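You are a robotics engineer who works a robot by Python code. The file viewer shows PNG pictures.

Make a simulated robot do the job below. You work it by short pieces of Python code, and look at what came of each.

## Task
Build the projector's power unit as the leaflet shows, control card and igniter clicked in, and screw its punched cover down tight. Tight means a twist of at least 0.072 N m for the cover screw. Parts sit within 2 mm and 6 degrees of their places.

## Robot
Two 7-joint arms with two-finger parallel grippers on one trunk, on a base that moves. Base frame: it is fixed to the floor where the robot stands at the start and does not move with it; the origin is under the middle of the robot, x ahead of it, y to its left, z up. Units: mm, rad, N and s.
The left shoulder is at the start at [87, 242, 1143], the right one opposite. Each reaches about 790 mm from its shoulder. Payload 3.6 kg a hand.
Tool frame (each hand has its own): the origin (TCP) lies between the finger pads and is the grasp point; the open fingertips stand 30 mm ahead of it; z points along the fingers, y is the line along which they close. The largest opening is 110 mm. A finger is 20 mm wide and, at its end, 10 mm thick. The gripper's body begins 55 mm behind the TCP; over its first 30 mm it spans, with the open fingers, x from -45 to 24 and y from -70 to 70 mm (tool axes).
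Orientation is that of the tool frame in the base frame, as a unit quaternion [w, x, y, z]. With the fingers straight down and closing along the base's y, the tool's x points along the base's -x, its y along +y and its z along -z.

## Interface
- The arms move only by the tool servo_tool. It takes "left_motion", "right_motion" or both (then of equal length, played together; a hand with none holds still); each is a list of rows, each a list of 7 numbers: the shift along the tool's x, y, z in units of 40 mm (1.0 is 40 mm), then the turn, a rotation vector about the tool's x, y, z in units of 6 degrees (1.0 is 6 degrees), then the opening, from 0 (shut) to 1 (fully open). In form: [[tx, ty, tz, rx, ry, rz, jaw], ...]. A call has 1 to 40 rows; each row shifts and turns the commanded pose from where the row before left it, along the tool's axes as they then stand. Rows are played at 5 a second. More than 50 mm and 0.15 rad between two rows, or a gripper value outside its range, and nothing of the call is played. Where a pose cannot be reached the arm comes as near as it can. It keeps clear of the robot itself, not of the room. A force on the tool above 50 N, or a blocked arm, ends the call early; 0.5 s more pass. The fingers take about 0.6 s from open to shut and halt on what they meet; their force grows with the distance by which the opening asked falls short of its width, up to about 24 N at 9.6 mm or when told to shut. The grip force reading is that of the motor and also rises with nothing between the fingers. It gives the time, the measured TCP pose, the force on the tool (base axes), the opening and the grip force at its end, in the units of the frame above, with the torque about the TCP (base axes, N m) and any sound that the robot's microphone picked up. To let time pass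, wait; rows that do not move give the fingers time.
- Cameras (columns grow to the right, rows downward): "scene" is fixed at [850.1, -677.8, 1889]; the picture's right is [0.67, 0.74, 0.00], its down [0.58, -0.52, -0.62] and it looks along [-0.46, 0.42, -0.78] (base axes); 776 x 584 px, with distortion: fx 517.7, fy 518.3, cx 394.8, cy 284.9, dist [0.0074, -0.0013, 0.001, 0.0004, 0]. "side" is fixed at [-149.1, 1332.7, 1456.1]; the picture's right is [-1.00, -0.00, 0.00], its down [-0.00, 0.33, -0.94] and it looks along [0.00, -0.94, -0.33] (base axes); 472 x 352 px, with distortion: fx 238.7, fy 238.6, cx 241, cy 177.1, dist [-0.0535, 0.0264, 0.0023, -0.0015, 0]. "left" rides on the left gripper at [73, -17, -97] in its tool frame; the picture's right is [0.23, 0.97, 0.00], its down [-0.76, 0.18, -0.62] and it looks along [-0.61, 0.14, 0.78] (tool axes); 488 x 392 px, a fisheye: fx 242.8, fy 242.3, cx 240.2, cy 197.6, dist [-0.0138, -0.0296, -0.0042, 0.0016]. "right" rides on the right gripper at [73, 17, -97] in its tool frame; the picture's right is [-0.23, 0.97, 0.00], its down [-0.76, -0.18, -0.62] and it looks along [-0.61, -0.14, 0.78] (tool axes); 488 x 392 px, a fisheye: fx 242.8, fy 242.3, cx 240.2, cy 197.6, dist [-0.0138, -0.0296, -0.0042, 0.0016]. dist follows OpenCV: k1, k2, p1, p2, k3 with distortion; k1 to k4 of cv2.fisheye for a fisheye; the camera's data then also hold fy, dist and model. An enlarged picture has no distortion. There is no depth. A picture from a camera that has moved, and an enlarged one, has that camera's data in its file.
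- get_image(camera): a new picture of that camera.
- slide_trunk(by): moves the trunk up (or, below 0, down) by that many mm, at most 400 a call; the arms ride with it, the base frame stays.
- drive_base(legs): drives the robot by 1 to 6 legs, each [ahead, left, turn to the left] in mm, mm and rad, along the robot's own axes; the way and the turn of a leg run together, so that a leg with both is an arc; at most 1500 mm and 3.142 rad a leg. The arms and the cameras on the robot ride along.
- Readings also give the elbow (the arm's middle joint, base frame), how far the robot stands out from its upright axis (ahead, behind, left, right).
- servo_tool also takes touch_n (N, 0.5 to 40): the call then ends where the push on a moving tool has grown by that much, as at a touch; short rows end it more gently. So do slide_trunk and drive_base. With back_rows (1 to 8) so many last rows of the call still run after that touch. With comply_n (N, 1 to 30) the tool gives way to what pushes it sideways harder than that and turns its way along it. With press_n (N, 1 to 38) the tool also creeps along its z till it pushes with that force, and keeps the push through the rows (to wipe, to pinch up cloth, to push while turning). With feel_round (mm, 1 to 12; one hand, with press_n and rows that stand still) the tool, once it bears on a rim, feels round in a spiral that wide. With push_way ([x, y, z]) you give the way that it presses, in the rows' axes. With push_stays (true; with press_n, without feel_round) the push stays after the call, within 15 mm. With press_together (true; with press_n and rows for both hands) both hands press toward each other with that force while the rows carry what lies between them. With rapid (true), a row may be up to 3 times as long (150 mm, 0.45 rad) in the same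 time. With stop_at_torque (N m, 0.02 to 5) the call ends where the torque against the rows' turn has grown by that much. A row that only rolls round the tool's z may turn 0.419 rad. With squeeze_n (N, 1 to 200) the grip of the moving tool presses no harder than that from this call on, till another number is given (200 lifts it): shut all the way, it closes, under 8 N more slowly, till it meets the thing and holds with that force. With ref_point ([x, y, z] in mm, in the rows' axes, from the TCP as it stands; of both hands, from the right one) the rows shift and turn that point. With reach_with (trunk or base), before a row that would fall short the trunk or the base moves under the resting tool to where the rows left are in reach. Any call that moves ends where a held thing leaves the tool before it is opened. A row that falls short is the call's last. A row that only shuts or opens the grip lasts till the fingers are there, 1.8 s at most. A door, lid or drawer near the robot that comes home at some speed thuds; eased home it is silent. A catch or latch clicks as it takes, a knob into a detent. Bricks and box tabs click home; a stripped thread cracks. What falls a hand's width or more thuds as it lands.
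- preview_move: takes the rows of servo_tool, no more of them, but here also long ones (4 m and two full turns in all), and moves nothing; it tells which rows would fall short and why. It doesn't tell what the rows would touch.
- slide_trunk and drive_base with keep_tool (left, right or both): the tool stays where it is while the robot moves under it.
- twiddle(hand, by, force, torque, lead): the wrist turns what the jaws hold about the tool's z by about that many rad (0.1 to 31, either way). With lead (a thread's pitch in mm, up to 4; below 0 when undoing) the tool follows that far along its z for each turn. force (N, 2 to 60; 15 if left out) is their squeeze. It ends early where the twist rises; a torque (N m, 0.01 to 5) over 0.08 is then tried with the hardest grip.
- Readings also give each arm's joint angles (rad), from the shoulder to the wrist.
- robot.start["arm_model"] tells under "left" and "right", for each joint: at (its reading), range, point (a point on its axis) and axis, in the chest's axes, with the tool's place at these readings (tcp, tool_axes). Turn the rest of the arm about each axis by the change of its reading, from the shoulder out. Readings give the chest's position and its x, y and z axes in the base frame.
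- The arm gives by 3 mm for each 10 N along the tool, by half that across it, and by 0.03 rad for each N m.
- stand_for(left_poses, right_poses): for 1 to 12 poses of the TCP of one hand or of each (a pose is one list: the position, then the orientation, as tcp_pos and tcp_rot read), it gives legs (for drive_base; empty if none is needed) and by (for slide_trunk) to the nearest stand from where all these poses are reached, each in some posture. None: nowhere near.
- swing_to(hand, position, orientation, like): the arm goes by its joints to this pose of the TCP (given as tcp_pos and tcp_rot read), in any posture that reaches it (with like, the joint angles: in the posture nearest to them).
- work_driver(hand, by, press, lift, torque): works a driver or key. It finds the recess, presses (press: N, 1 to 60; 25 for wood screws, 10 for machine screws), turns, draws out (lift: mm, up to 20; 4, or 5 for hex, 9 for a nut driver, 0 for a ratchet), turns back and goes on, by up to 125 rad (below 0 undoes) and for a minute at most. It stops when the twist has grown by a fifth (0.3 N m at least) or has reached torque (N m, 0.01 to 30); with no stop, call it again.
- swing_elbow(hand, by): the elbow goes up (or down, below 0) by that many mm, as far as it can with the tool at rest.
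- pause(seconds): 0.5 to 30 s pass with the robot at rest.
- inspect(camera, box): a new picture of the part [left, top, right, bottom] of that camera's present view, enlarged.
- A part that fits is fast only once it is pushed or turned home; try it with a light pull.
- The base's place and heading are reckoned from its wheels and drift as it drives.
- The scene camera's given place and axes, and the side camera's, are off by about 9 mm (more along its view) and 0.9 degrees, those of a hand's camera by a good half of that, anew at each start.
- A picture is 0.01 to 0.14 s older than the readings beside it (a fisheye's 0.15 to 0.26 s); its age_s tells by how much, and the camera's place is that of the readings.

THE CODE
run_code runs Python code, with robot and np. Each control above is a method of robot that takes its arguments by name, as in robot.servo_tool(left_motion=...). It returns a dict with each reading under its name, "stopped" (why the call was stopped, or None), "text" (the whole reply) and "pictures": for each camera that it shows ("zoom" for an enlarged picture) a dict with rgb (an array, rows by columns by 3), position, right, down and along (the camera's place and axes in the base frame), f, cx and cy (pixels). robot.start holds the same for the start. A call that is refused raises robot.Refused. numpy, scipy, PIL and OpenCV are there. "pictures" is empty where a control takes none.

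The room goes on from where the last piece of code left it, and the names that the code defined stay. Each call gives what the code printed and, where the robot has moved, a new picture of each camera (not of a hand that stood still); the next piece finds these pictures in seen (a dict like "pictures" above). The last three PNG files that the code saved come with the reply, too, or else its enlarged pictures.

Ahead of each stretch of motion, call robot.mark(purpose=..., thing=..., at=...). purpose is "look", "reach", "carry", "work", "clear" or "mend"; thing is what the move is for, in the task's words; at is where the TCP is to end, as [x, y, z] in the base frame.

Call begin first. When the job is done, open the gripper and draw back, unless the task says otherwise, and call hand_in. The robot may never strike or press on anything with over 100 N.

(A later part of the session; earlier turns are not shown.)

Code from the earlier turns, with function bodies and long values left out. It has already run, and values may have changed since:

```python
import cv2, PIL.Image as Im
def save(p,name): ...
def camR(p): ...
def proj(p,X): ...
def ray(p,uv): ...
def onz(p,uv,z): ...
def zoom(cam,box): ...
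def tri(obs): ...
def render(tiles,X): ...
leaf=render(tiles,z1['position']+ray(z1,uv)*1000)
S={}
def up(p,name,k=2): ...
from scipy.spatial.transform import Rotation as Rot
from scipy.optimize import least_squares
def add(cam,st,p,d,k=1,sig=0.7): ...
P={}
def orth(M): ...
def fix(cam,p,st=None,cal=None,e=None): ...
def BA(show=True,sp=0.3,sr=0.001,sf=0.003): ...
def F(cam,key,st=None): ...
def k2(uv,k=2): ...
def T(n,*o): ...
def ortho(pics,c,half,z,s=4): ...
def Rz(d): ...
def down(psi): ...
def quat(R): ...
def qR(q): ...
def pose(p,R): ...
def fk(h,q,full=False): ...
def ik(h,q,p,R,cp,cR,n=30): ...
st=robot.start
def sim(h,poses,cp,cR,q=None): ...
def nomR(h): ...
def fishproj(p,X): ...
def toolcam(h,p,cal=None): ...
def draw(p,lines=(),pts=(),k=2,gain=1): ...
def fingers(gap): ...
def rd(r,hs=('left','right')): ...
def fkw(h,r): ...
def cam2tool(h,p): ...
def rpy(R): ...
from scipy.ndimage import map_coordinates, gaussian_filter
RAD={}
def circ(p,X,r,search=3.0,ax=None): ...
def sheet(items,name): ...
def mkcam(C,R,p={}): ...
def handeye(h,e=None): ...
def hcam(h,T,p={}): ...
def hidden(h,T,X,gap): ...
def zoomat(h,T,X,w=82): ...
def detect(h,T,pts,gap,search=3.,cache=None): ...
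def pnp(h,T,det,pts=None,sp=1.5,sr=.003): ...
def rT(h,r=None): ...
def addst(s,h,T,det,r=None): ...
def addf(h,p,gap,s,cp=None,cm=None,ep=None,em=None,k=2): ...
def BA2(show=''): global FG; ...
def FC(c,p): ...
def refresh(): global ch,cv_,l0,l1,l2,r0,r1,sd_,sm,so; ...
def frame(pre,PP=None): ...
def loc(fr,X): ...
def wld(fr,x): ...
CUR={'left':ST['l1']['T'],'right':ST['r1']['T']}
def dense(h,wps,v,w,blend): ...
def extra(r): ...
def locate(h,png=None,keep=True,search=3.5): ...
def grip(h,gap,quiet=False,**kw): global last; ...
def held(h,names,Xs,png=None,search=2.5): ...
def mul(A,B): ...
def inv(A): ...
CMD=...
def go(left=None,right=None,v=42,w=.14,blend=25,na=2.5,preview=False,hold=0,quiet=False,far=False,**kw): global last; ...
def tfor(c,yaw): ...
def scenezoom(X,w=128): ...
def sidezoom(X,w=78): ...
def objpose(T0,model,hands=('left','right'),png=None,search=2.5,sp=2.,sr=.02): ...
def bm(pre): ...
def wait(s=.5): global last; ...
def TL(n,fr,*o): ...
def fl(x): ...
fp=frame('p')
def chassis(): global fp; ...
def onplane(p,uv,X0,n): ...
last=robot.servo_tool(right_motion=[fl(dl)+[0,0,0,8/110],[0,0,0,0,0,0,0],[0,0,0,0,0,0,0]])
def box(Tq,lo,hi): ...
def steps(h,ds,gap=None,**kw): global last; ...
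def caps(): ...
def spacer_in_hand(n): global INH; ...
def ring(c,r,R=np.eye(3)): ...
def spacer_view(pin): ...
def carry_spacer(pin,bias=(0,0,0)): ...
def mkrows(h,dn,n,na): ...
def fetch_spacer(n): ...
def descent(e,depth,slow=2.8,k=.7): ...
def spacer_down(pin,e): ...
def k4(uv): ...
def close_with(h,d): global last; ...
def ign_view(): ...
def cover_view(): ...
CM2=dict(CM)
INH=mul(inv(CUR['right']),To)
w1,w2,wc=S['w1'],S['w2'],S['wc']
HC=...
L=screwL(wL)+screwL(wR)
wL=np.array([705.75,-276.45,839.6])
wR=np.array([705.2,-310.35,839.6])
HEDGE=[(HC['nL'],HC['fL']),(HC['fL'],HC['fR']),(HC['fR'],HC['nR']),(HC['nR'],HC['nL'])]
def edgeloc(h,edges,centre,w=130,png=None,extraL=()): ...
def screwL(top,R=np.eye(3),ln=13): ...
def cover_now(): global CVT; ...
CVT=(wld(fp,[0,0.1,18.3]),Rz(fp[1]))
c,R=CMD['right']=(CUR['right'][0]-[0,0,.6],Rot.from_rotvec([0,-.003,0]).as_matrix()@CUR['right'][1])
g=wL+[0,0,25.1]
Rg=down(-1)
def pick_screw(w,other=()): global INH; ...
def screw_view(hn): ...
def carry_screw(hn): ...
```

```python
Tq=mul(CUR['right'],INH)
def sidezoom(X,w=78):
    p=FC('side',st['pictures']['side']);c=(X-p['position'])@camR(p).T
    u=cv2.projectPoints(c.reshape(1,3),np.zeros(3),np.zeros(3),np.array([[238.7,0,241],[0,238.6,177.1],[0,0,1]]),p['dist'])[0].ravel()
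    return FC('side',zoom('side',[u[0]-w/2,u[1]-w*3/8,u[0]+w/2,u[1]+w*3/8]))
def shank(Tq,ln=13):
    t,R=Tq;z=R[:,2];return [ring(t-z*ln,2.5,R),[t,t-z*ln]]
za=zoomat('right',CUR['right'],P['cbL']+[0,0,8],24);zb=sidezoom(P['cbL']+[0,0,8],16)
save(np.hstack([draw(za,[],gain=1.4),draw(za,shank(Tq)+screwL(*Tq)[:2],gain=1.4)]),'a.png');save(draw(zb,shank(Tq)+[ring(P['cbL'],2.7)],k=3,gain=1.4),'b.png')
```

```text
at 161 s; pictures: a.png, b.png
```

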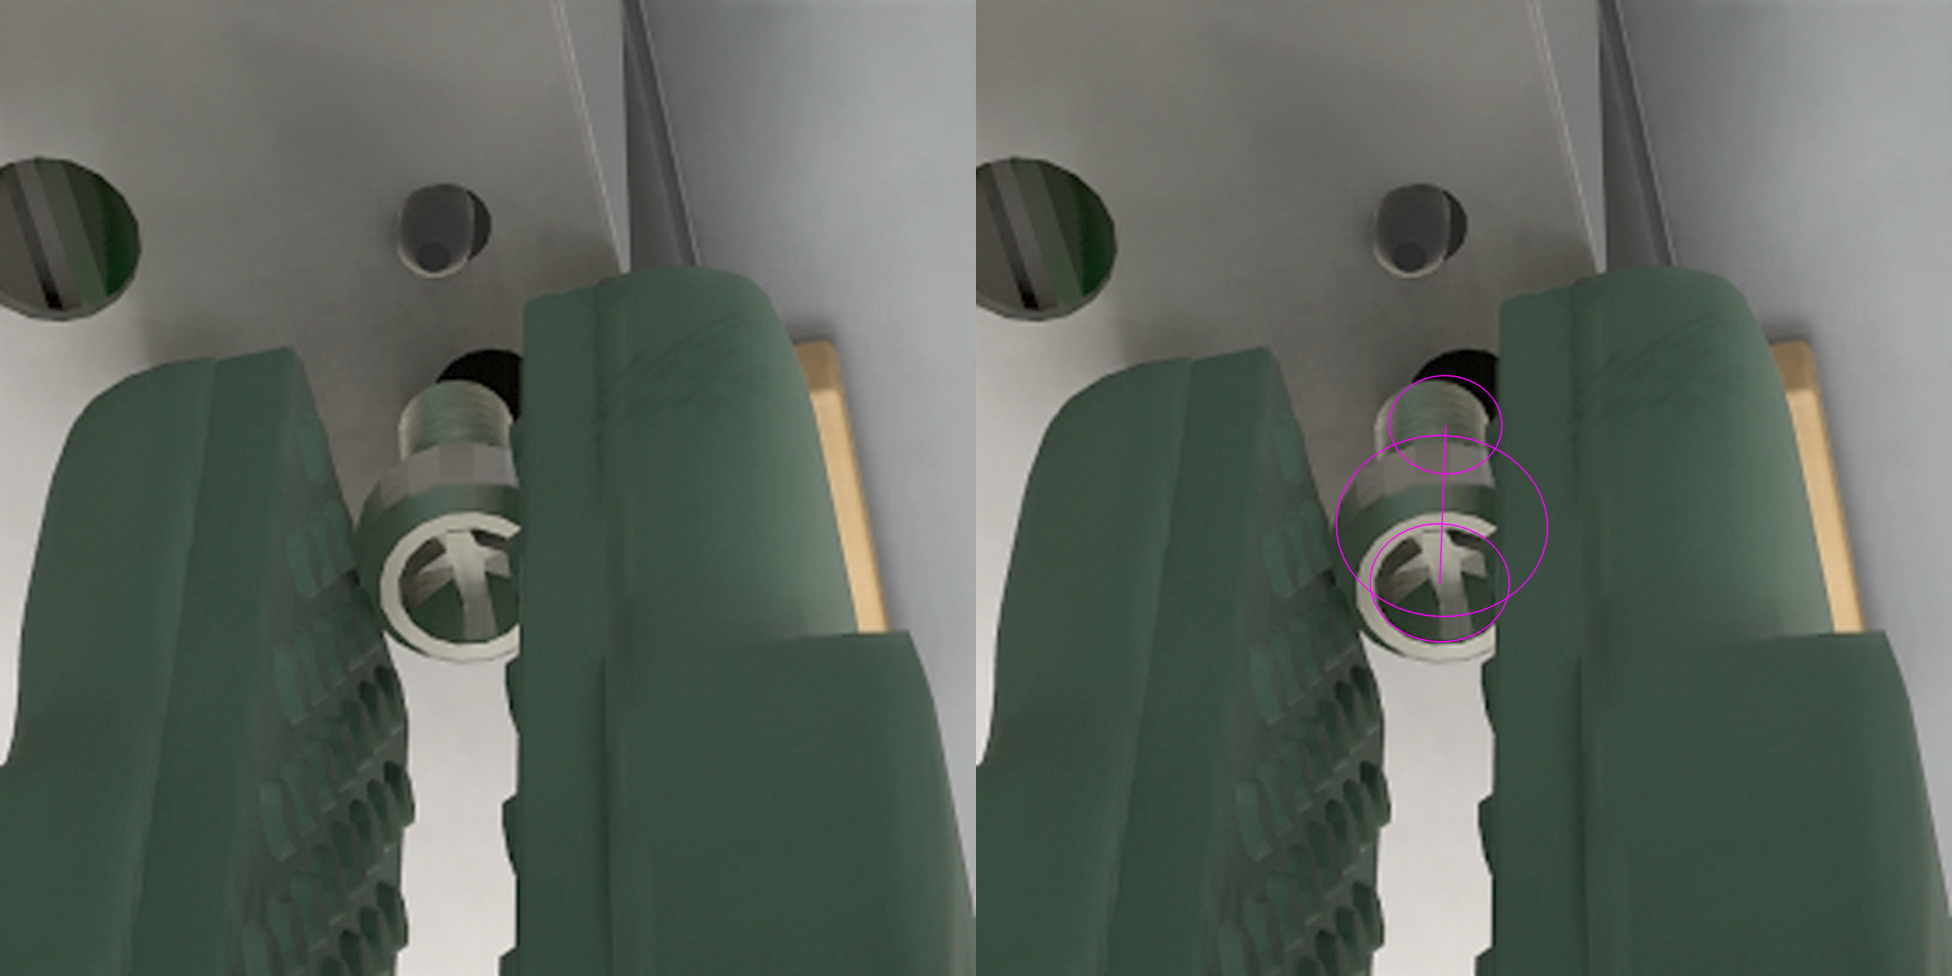

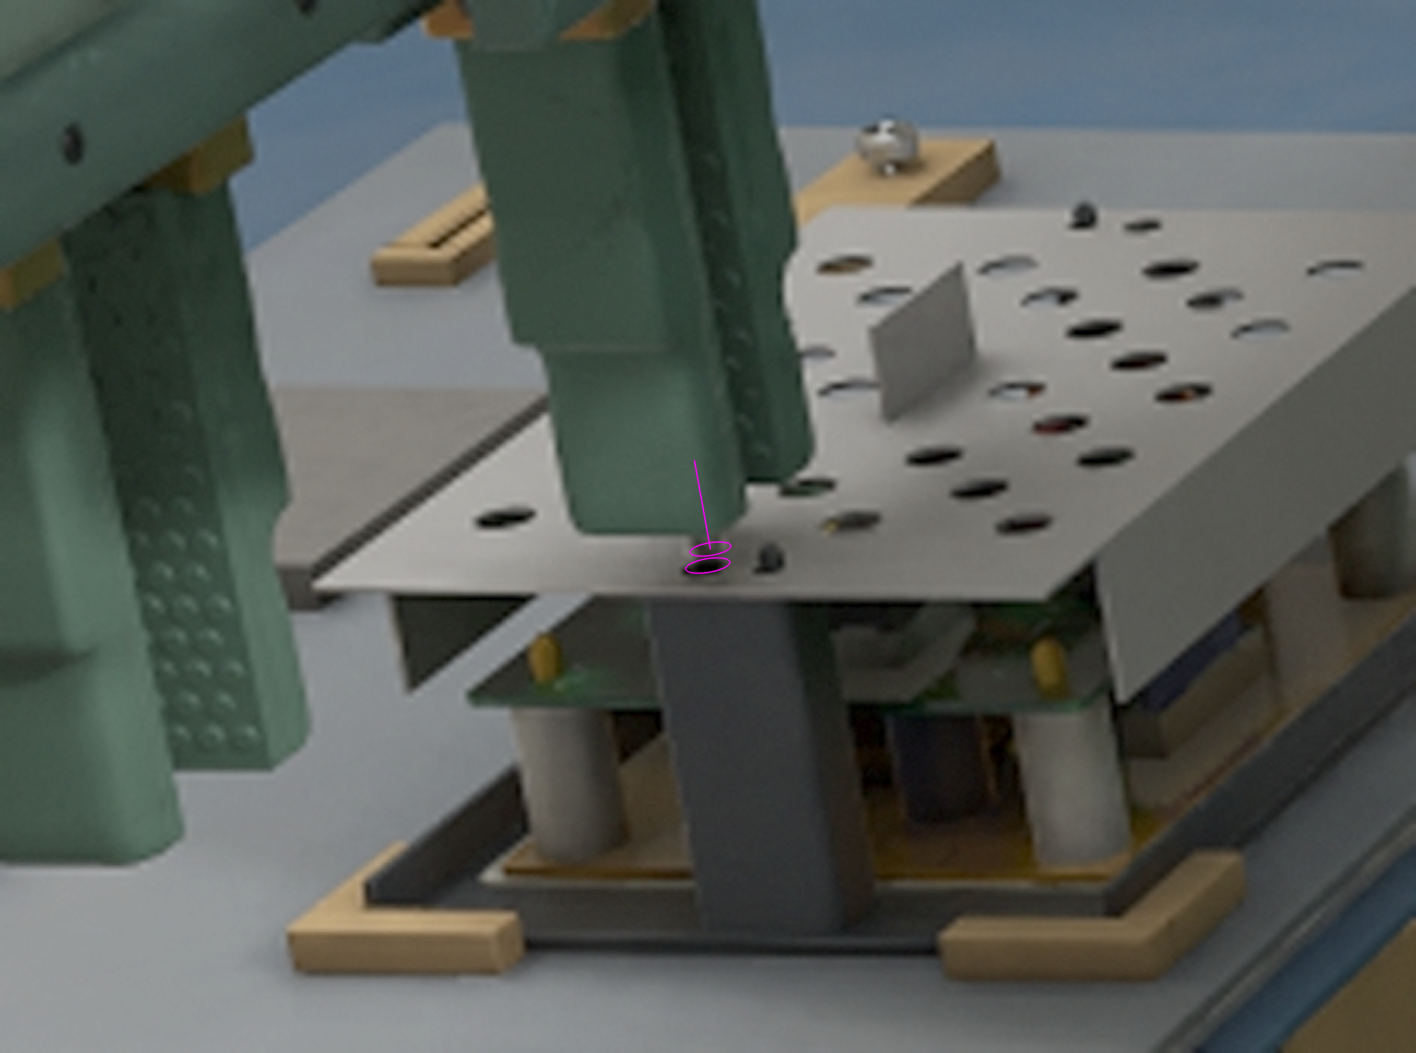

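```python
steps('right',[[.12,.55,-.2],[.1,.55,-.4]]+[[0,0,-.6]]*9,touch_n=3.5)
wait();extra(last);locate('right',keep=False);e=screw_view('cbL')
```

```text
t 163.1 stopped stopped in row 10 (right hand): the force on the tool changed by as much as was asked; the commanded pose now lies on the row's line, as far along as the tool got
right [593.6, -28.6, 919.8] rpy [-0.11  0.23 -0.8 ] F [-0.3, 0.0, 0.5] T [-0.01, -0.02, -0.03] gap 7.9 gf 23.8 q [1.758, 0.01, -1.665, 1.819, -2.147, 1.782, -1.866]
  > right joints allow a turn about the tool's z of: [5.236, -1.222]
  > stopped in row 10 (right hand): the force on the tool changed by as much as was asked; the commanded pose now lies on the row's line, as far along as the tool got
  > left_mean force: [0.13, -0.03, -0.02]
  > right_mean force: [-0.24, -0.19, 0.04]
right seen at [593.68 -29.02 919.98] [-0.02  0.26 -0.95] n 12 res 0.23 sd [0.12 0.08 0.25] | vs plan [ 0.08 -0.42  0.18] [ 0.09  0.03 -0.15] | vs reading [ 0.1 -0.4  0.3]
tip - hole [0.5  1.98 1.32]
at 164 s; pictures: scene, right, side, a.png
```

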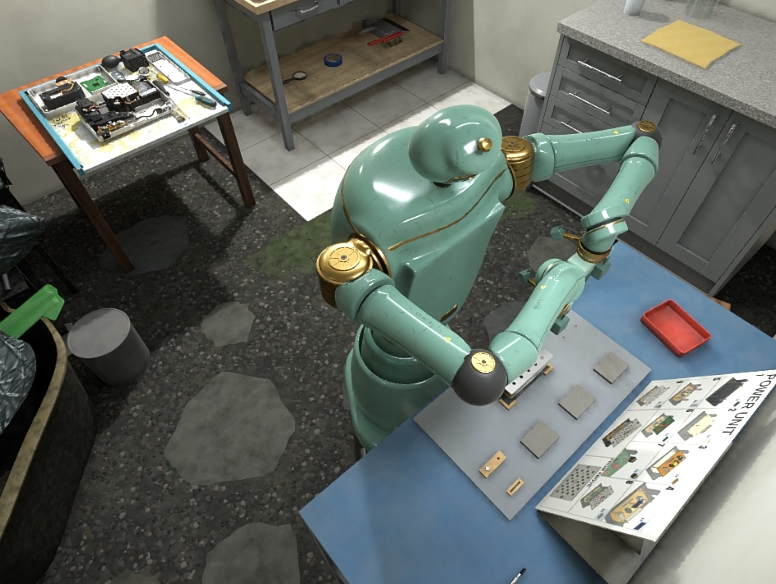

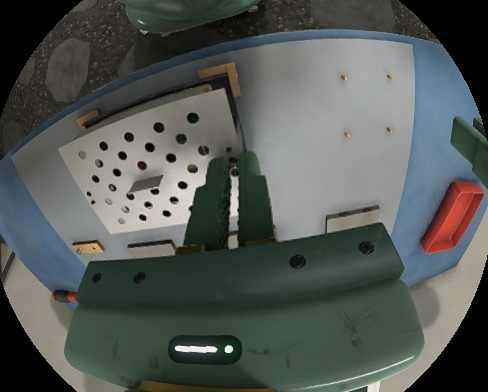

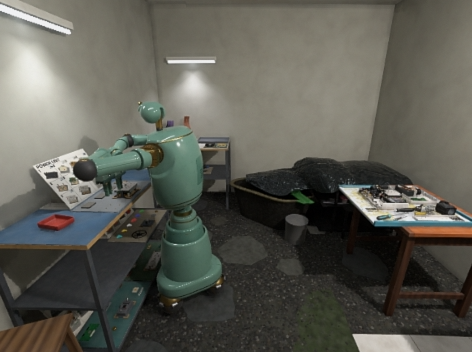

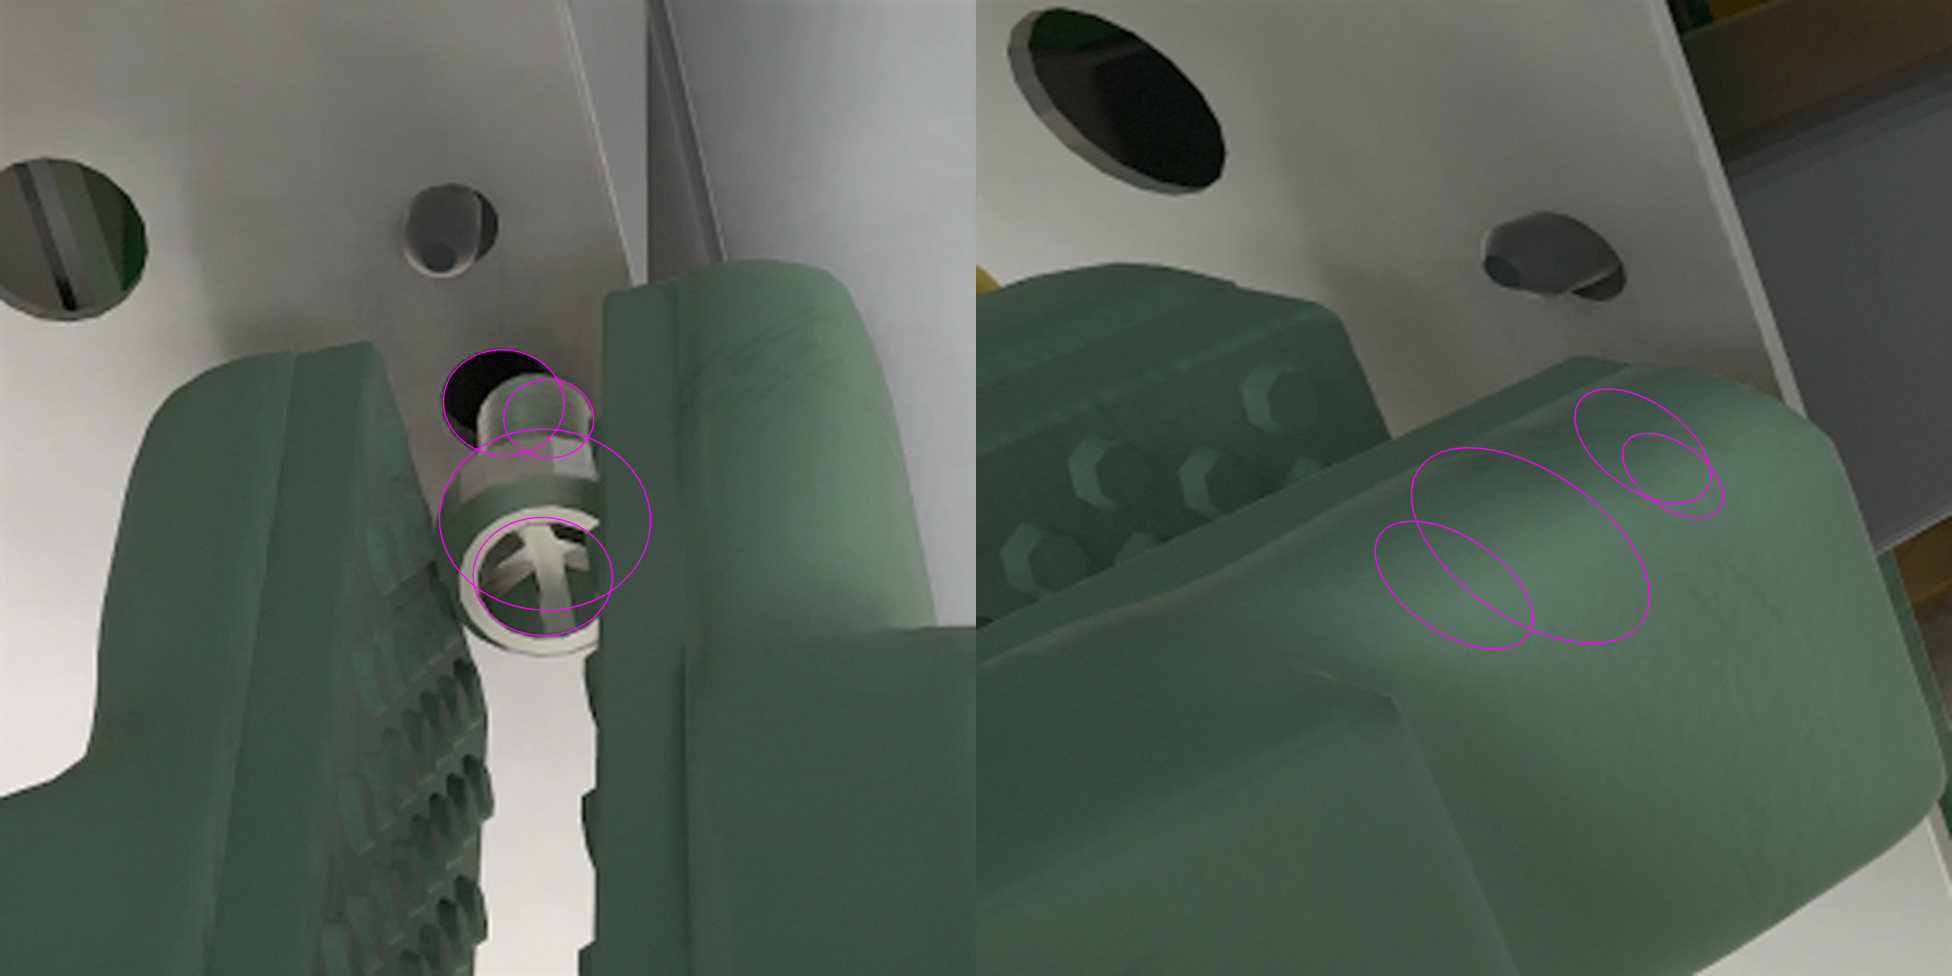

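```python
robot.mark(purpose='mend',thing='cover screw',at=fl(CUR['right'][0]-[.5,1.6,0]))
steps('right',[[-.1,-.4,-.1],[-.1,-.4,-.1],[0,0,0],[0,0,0],[0,0,0],[0,0,0]])
locate('right',keep=False);e=screw_view('cbL')
```

```text
t 164.8 stopped None
right [593.8, -29.5, 918.7] rpy [-0.11  0.23 -0.8 ] F [0.3, 0.0, 0.0] T [0.0, 0.0, -0.02] gap 7.9 gf 24.2 q [1.756, 0.014, -1.667, 1.822, -2.149, 1.78, -1.862]
  > left_mean force: [0.14, -0.05, 0.2]
  > right_mean force: [-0.07, 0.09, 0.02]
  > right joints allow a turn about the tool's z of: [5.236, -1.222]
right seen at [593.3  -30.21 919.12] [-0.02  0.25 -0.96] n 12 res 0.34 sd [0.12 0.08 0.24] | vs plan [-0.18 -0.39 -0.66] [-0.   -0.   -0.01] | vs reading [-0.5 -0.7  0.4]
tip - hole [0.12 0.79 0.46]
at 165 s; pictures: scene, side, a.png
```

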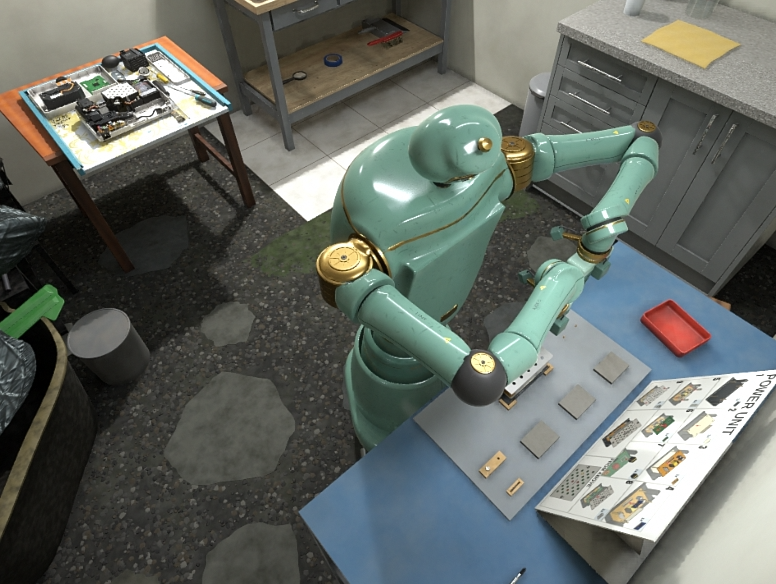

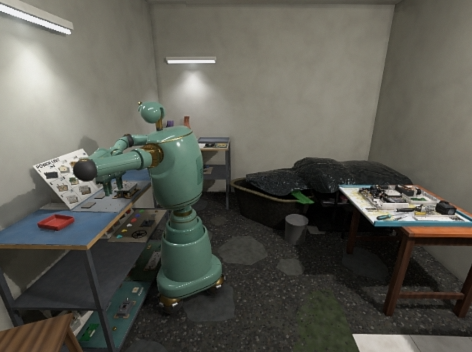

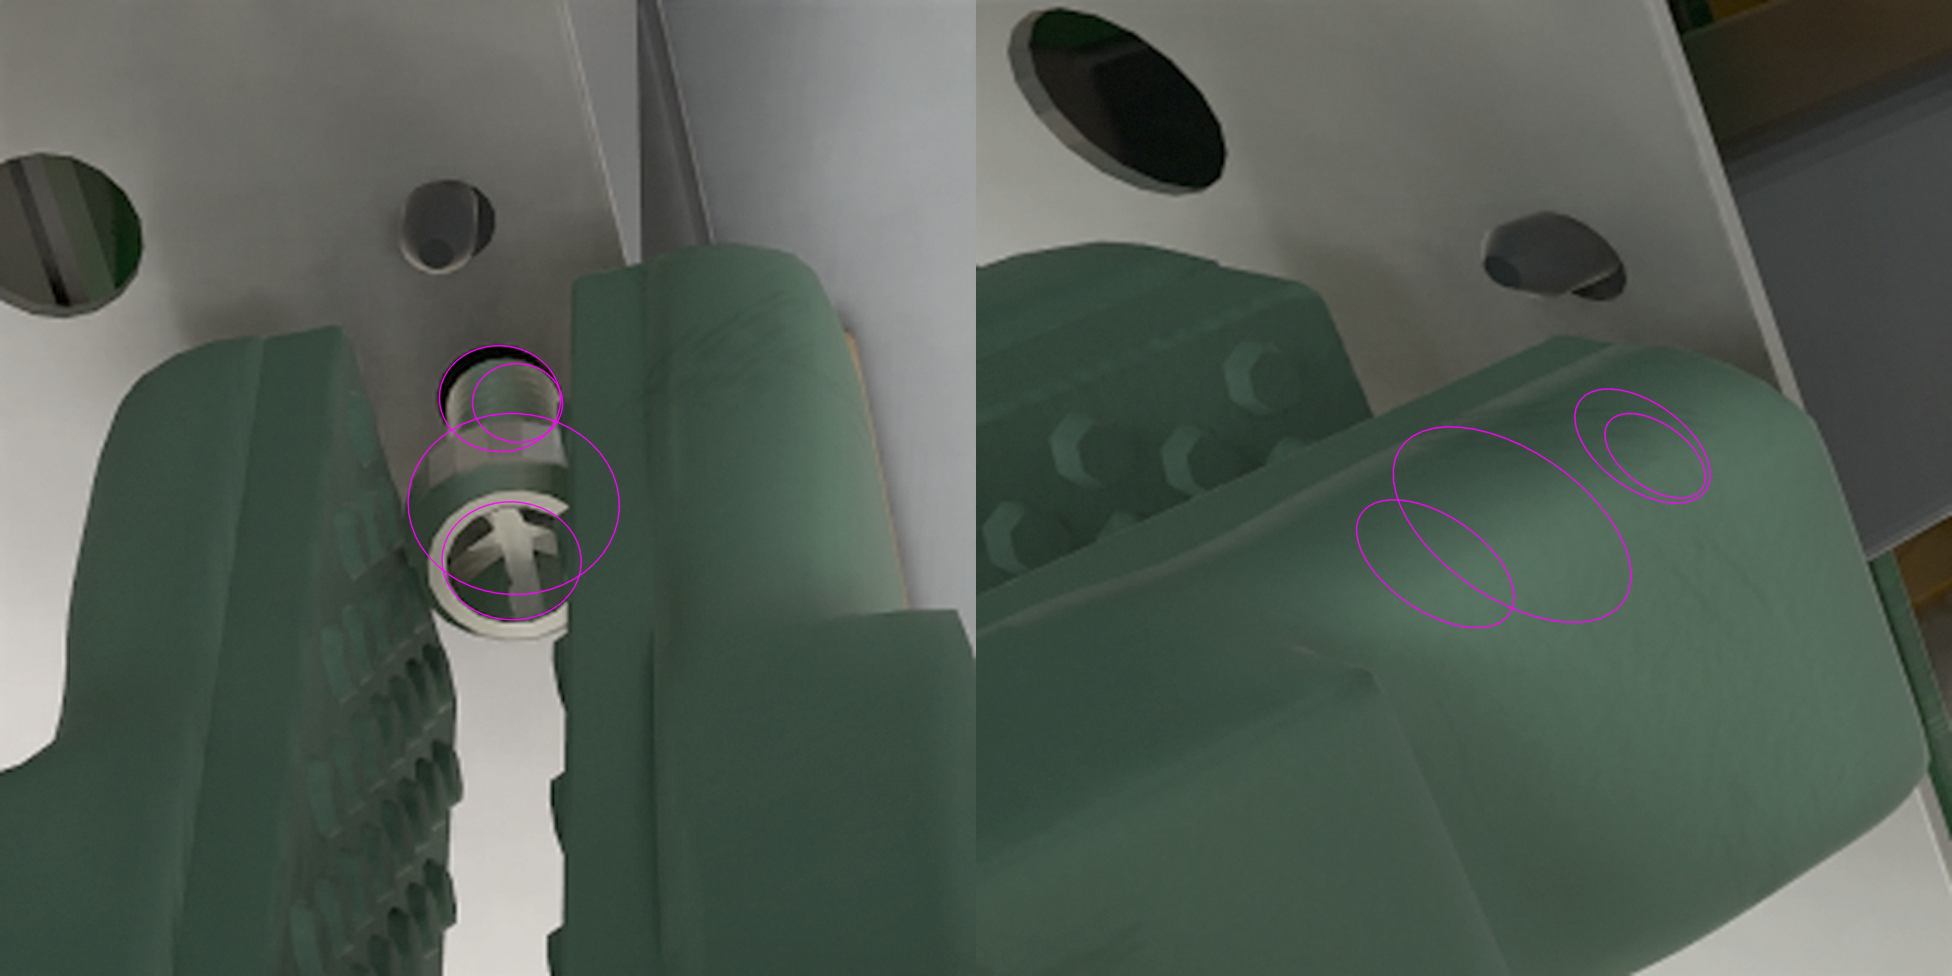

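```python
robot.mark(purpose='carry',thing='cover screw',at=fl(CUR['right'][0]-[0,.3,3]))
steps('right',[[0,-.1,-.5],[0,-.1,-.6],[0,0,-.7],[0,0,-.6],[0,0,0],[0,0,0],[0,0,0]])
locate('right',keep=False);e=screw_view('cbL')
```

```text
t 166.3 stopped None
right [592.2, -30.5, 916.8] rpy [-0.11  0.23 -0.8 ] F [-1.5, 0.4, -0.8] T [0.03, 0.01, 0.03] gap 7.9 gf 23.7 q [1.751, 0.014, -1.672, 1.822, -2.152, 1.775, -1.861]
  > left_mean force: [0.19, -0.18, -0.03]
  > right_mean force: [-0.36, 0.12, 0.11]
  > right joints allow a turn about the tool's z of: [5.236, -1.222]
right seen at [593.21 -30.34 916.06] [-0.    0.29 -0.95] n 12 res 0.27 sd [0.12 0.08 0.24] | vs plan [-0.09  0.07 -0.66] [0.02 0.04 0.01] | vs reading [ 1.   0.2 -0.7]
tip - hole [ 0.    0.66 -2.6 ]
at 166 s; pictures: scene, right, side, a.png
```

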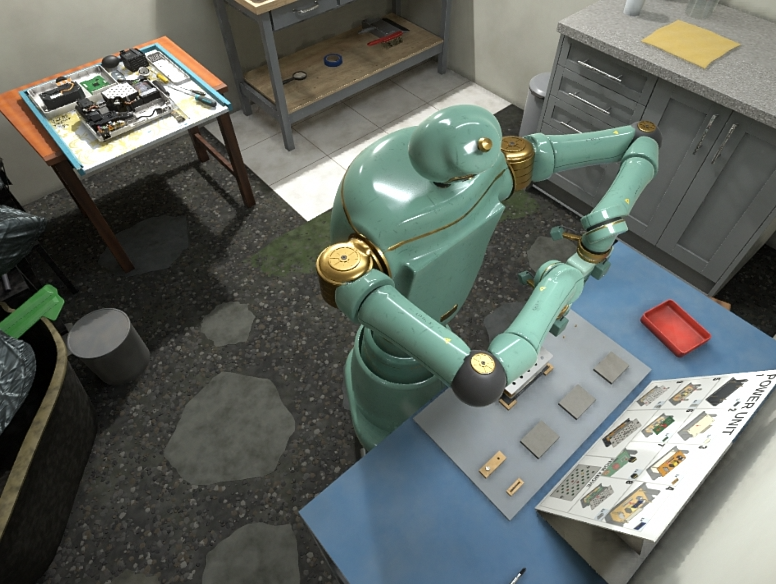

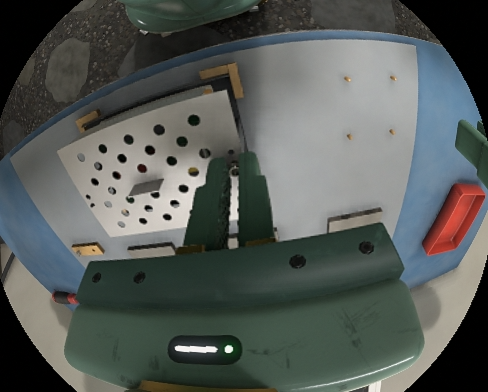

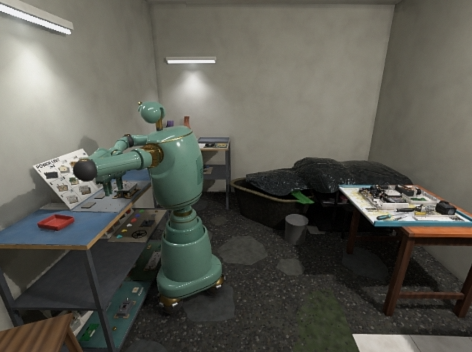

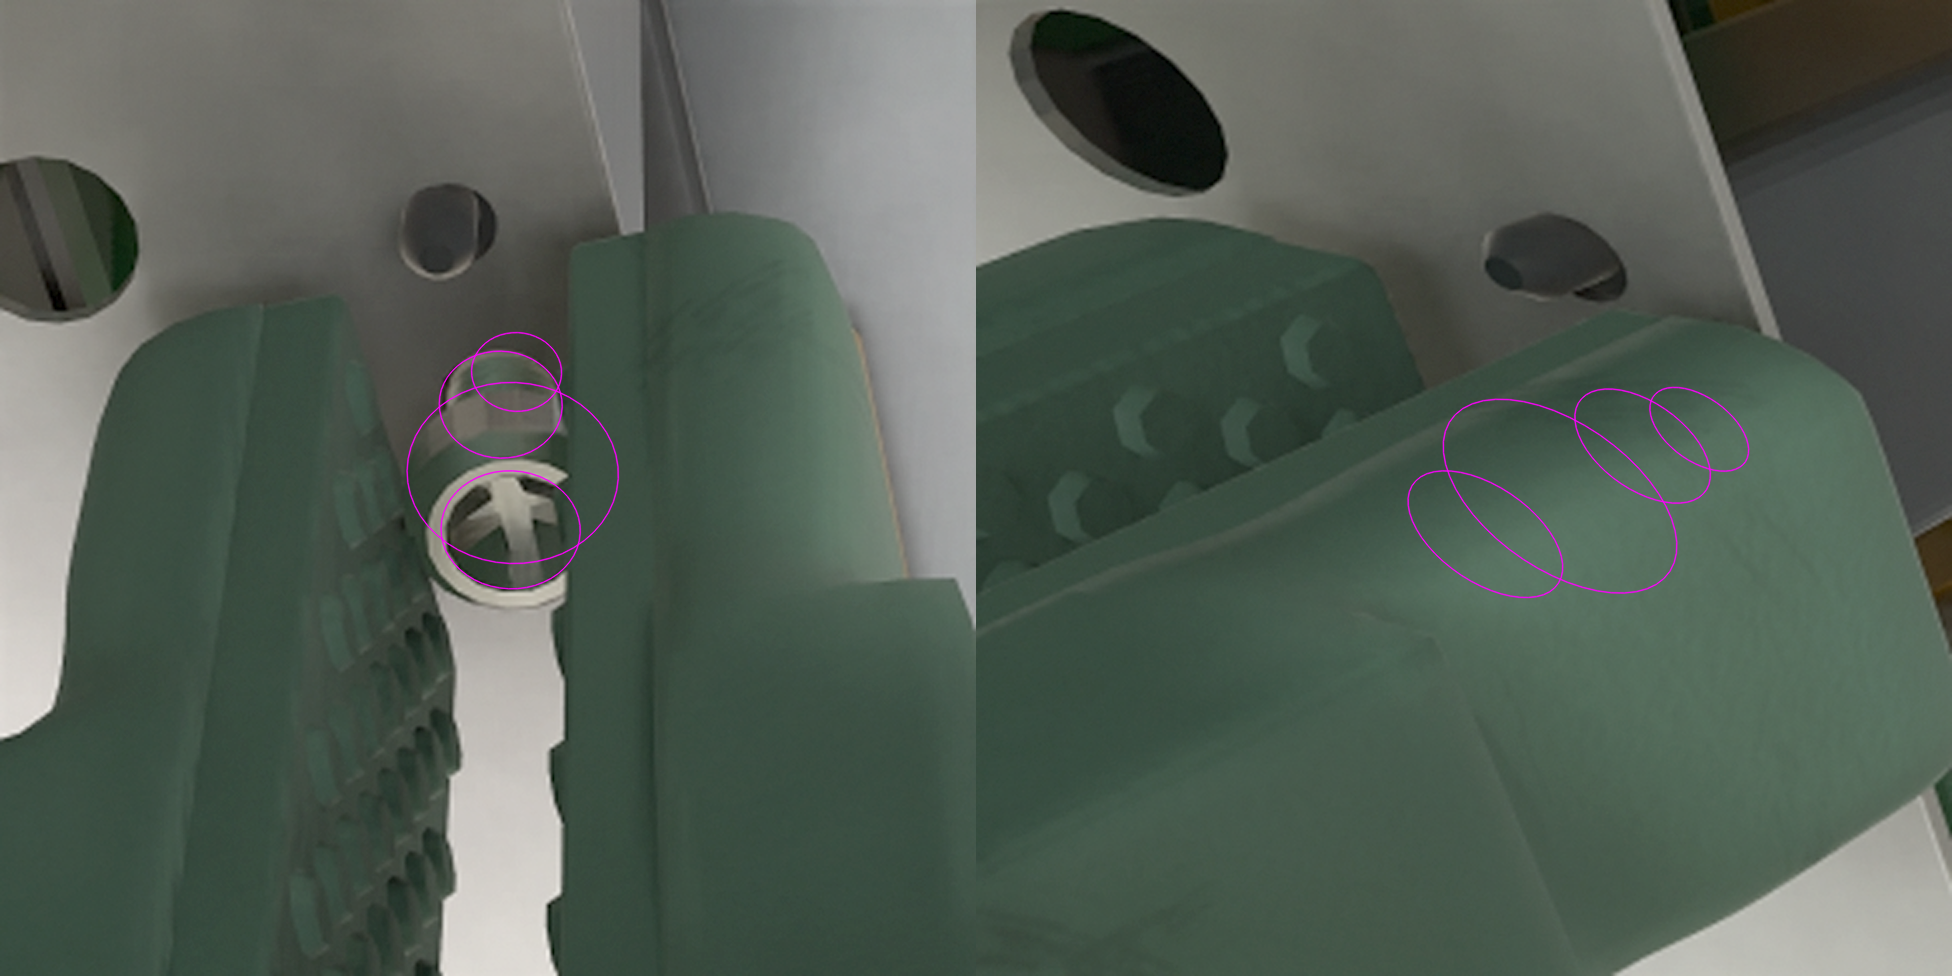

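```python
steps('right',[[0,-.15,-.5],[0,-.15,-.7],[0,-.1,-.7],[0,0,-.5],[0,0,0],[0,0,0],[0,0,0]])
locate('right',keep=False);e=screw_view('cbL')
```

```text
t 167.8 stopped None
right [593.3, -31.5, 913.7] rpy [ 0.    0.46 -0.92] F [-1.2, -1.7, 1.1] T [-0.02, 0.07, 0.01] gap 7.9 gf 24.4 q [1.747, 0.017, -1.676, 1.822, -2.154, 1.772, -1.861]
  > left_mean force: [-0.13, 0.0, -0.5]
  > right_mean force: [-1.21, -0.92, 1.01]
  > right joints allow a turn about the tool's z of: [5.236, -1.222]
right seen at [592.91 -31.22 914.02] [-0.03  0.38 -0.96] n 12 res 0.28 sd [0.11 0.08 0.23] | vs plan [-0.3  -0.48  0.37] [-0.03  0.08 -0.01] | vs reading [-0.4  0.3  0.3]
tip - hole [-0.35 -0.23 -4.63]
at 168 s; pictures: scene, side, a.png
```

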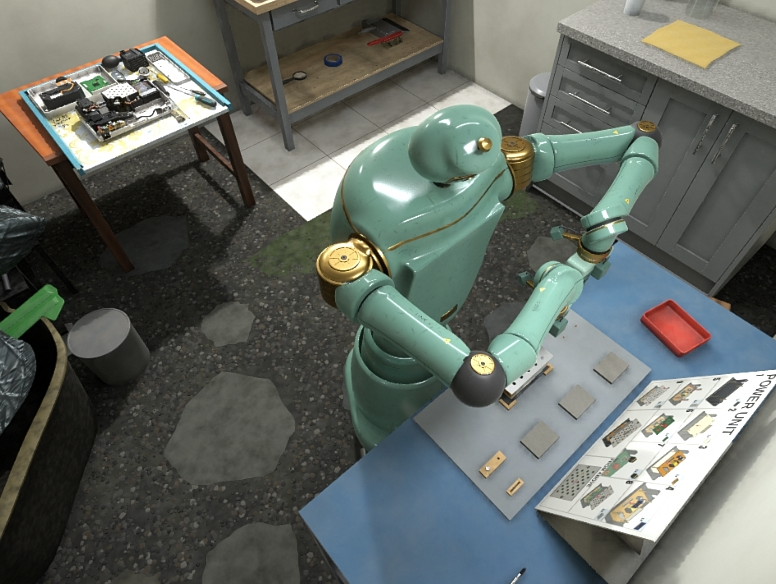

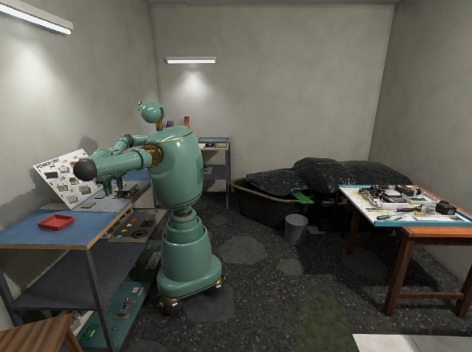

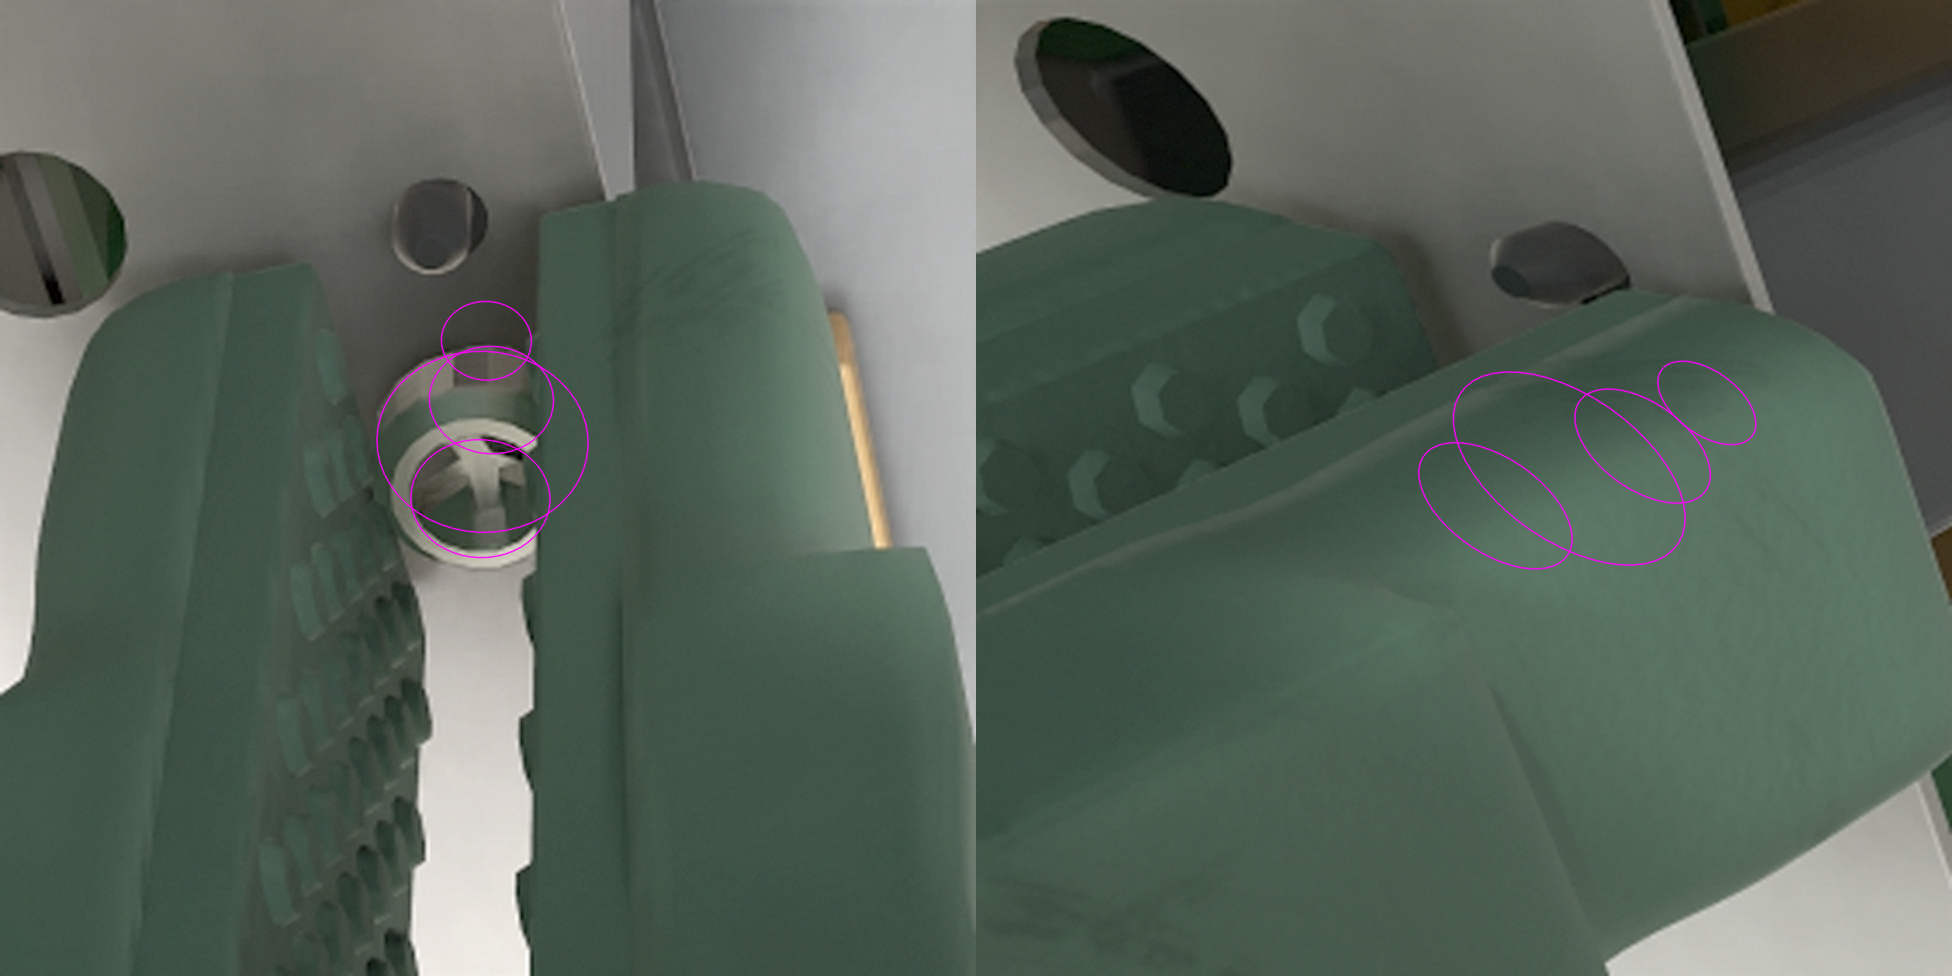

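```python
steps('right',[[-.1,0,-.5],[-.1,0,-.5],[0,0,0],[0,0,0],[0,0,0]])
locate('right',keep=False);e=screw_view('cbL')
```

```text
t 168.9 stopped None
right [593.2, -31.4, 913.7] rpy [ 0.12  0.23 -1.03] F [0.2, -2.8, 2.1] T [-0.07, -0.01, -0.02] gap 7.9 gf 23.8 q [1.749, 0.016, -1.677, 1.824, -2.154, 1.773, -1.857]
  > left_mean force: [0.13, 0.31, -0.13]
  > right_mean force: [0.23, -2.82, 1.42]
  > right joints allow a turn about the tool's z of: [5.236, -1.222]
right seen at [592.79 -31.19 914.16] [-0.01  0.25 -0.99] n 12 res 0.32 sd [0.12 0.08 0.24] | vs plan [0.08 0.03 1.14] [ 0.02 -0.12 -0.03] | vs reading [-0.4  0.2  0.5]
tip - hole [-0.39 -0.19 -4.49]
at 169 s; pictures: scene, side, a.png
```

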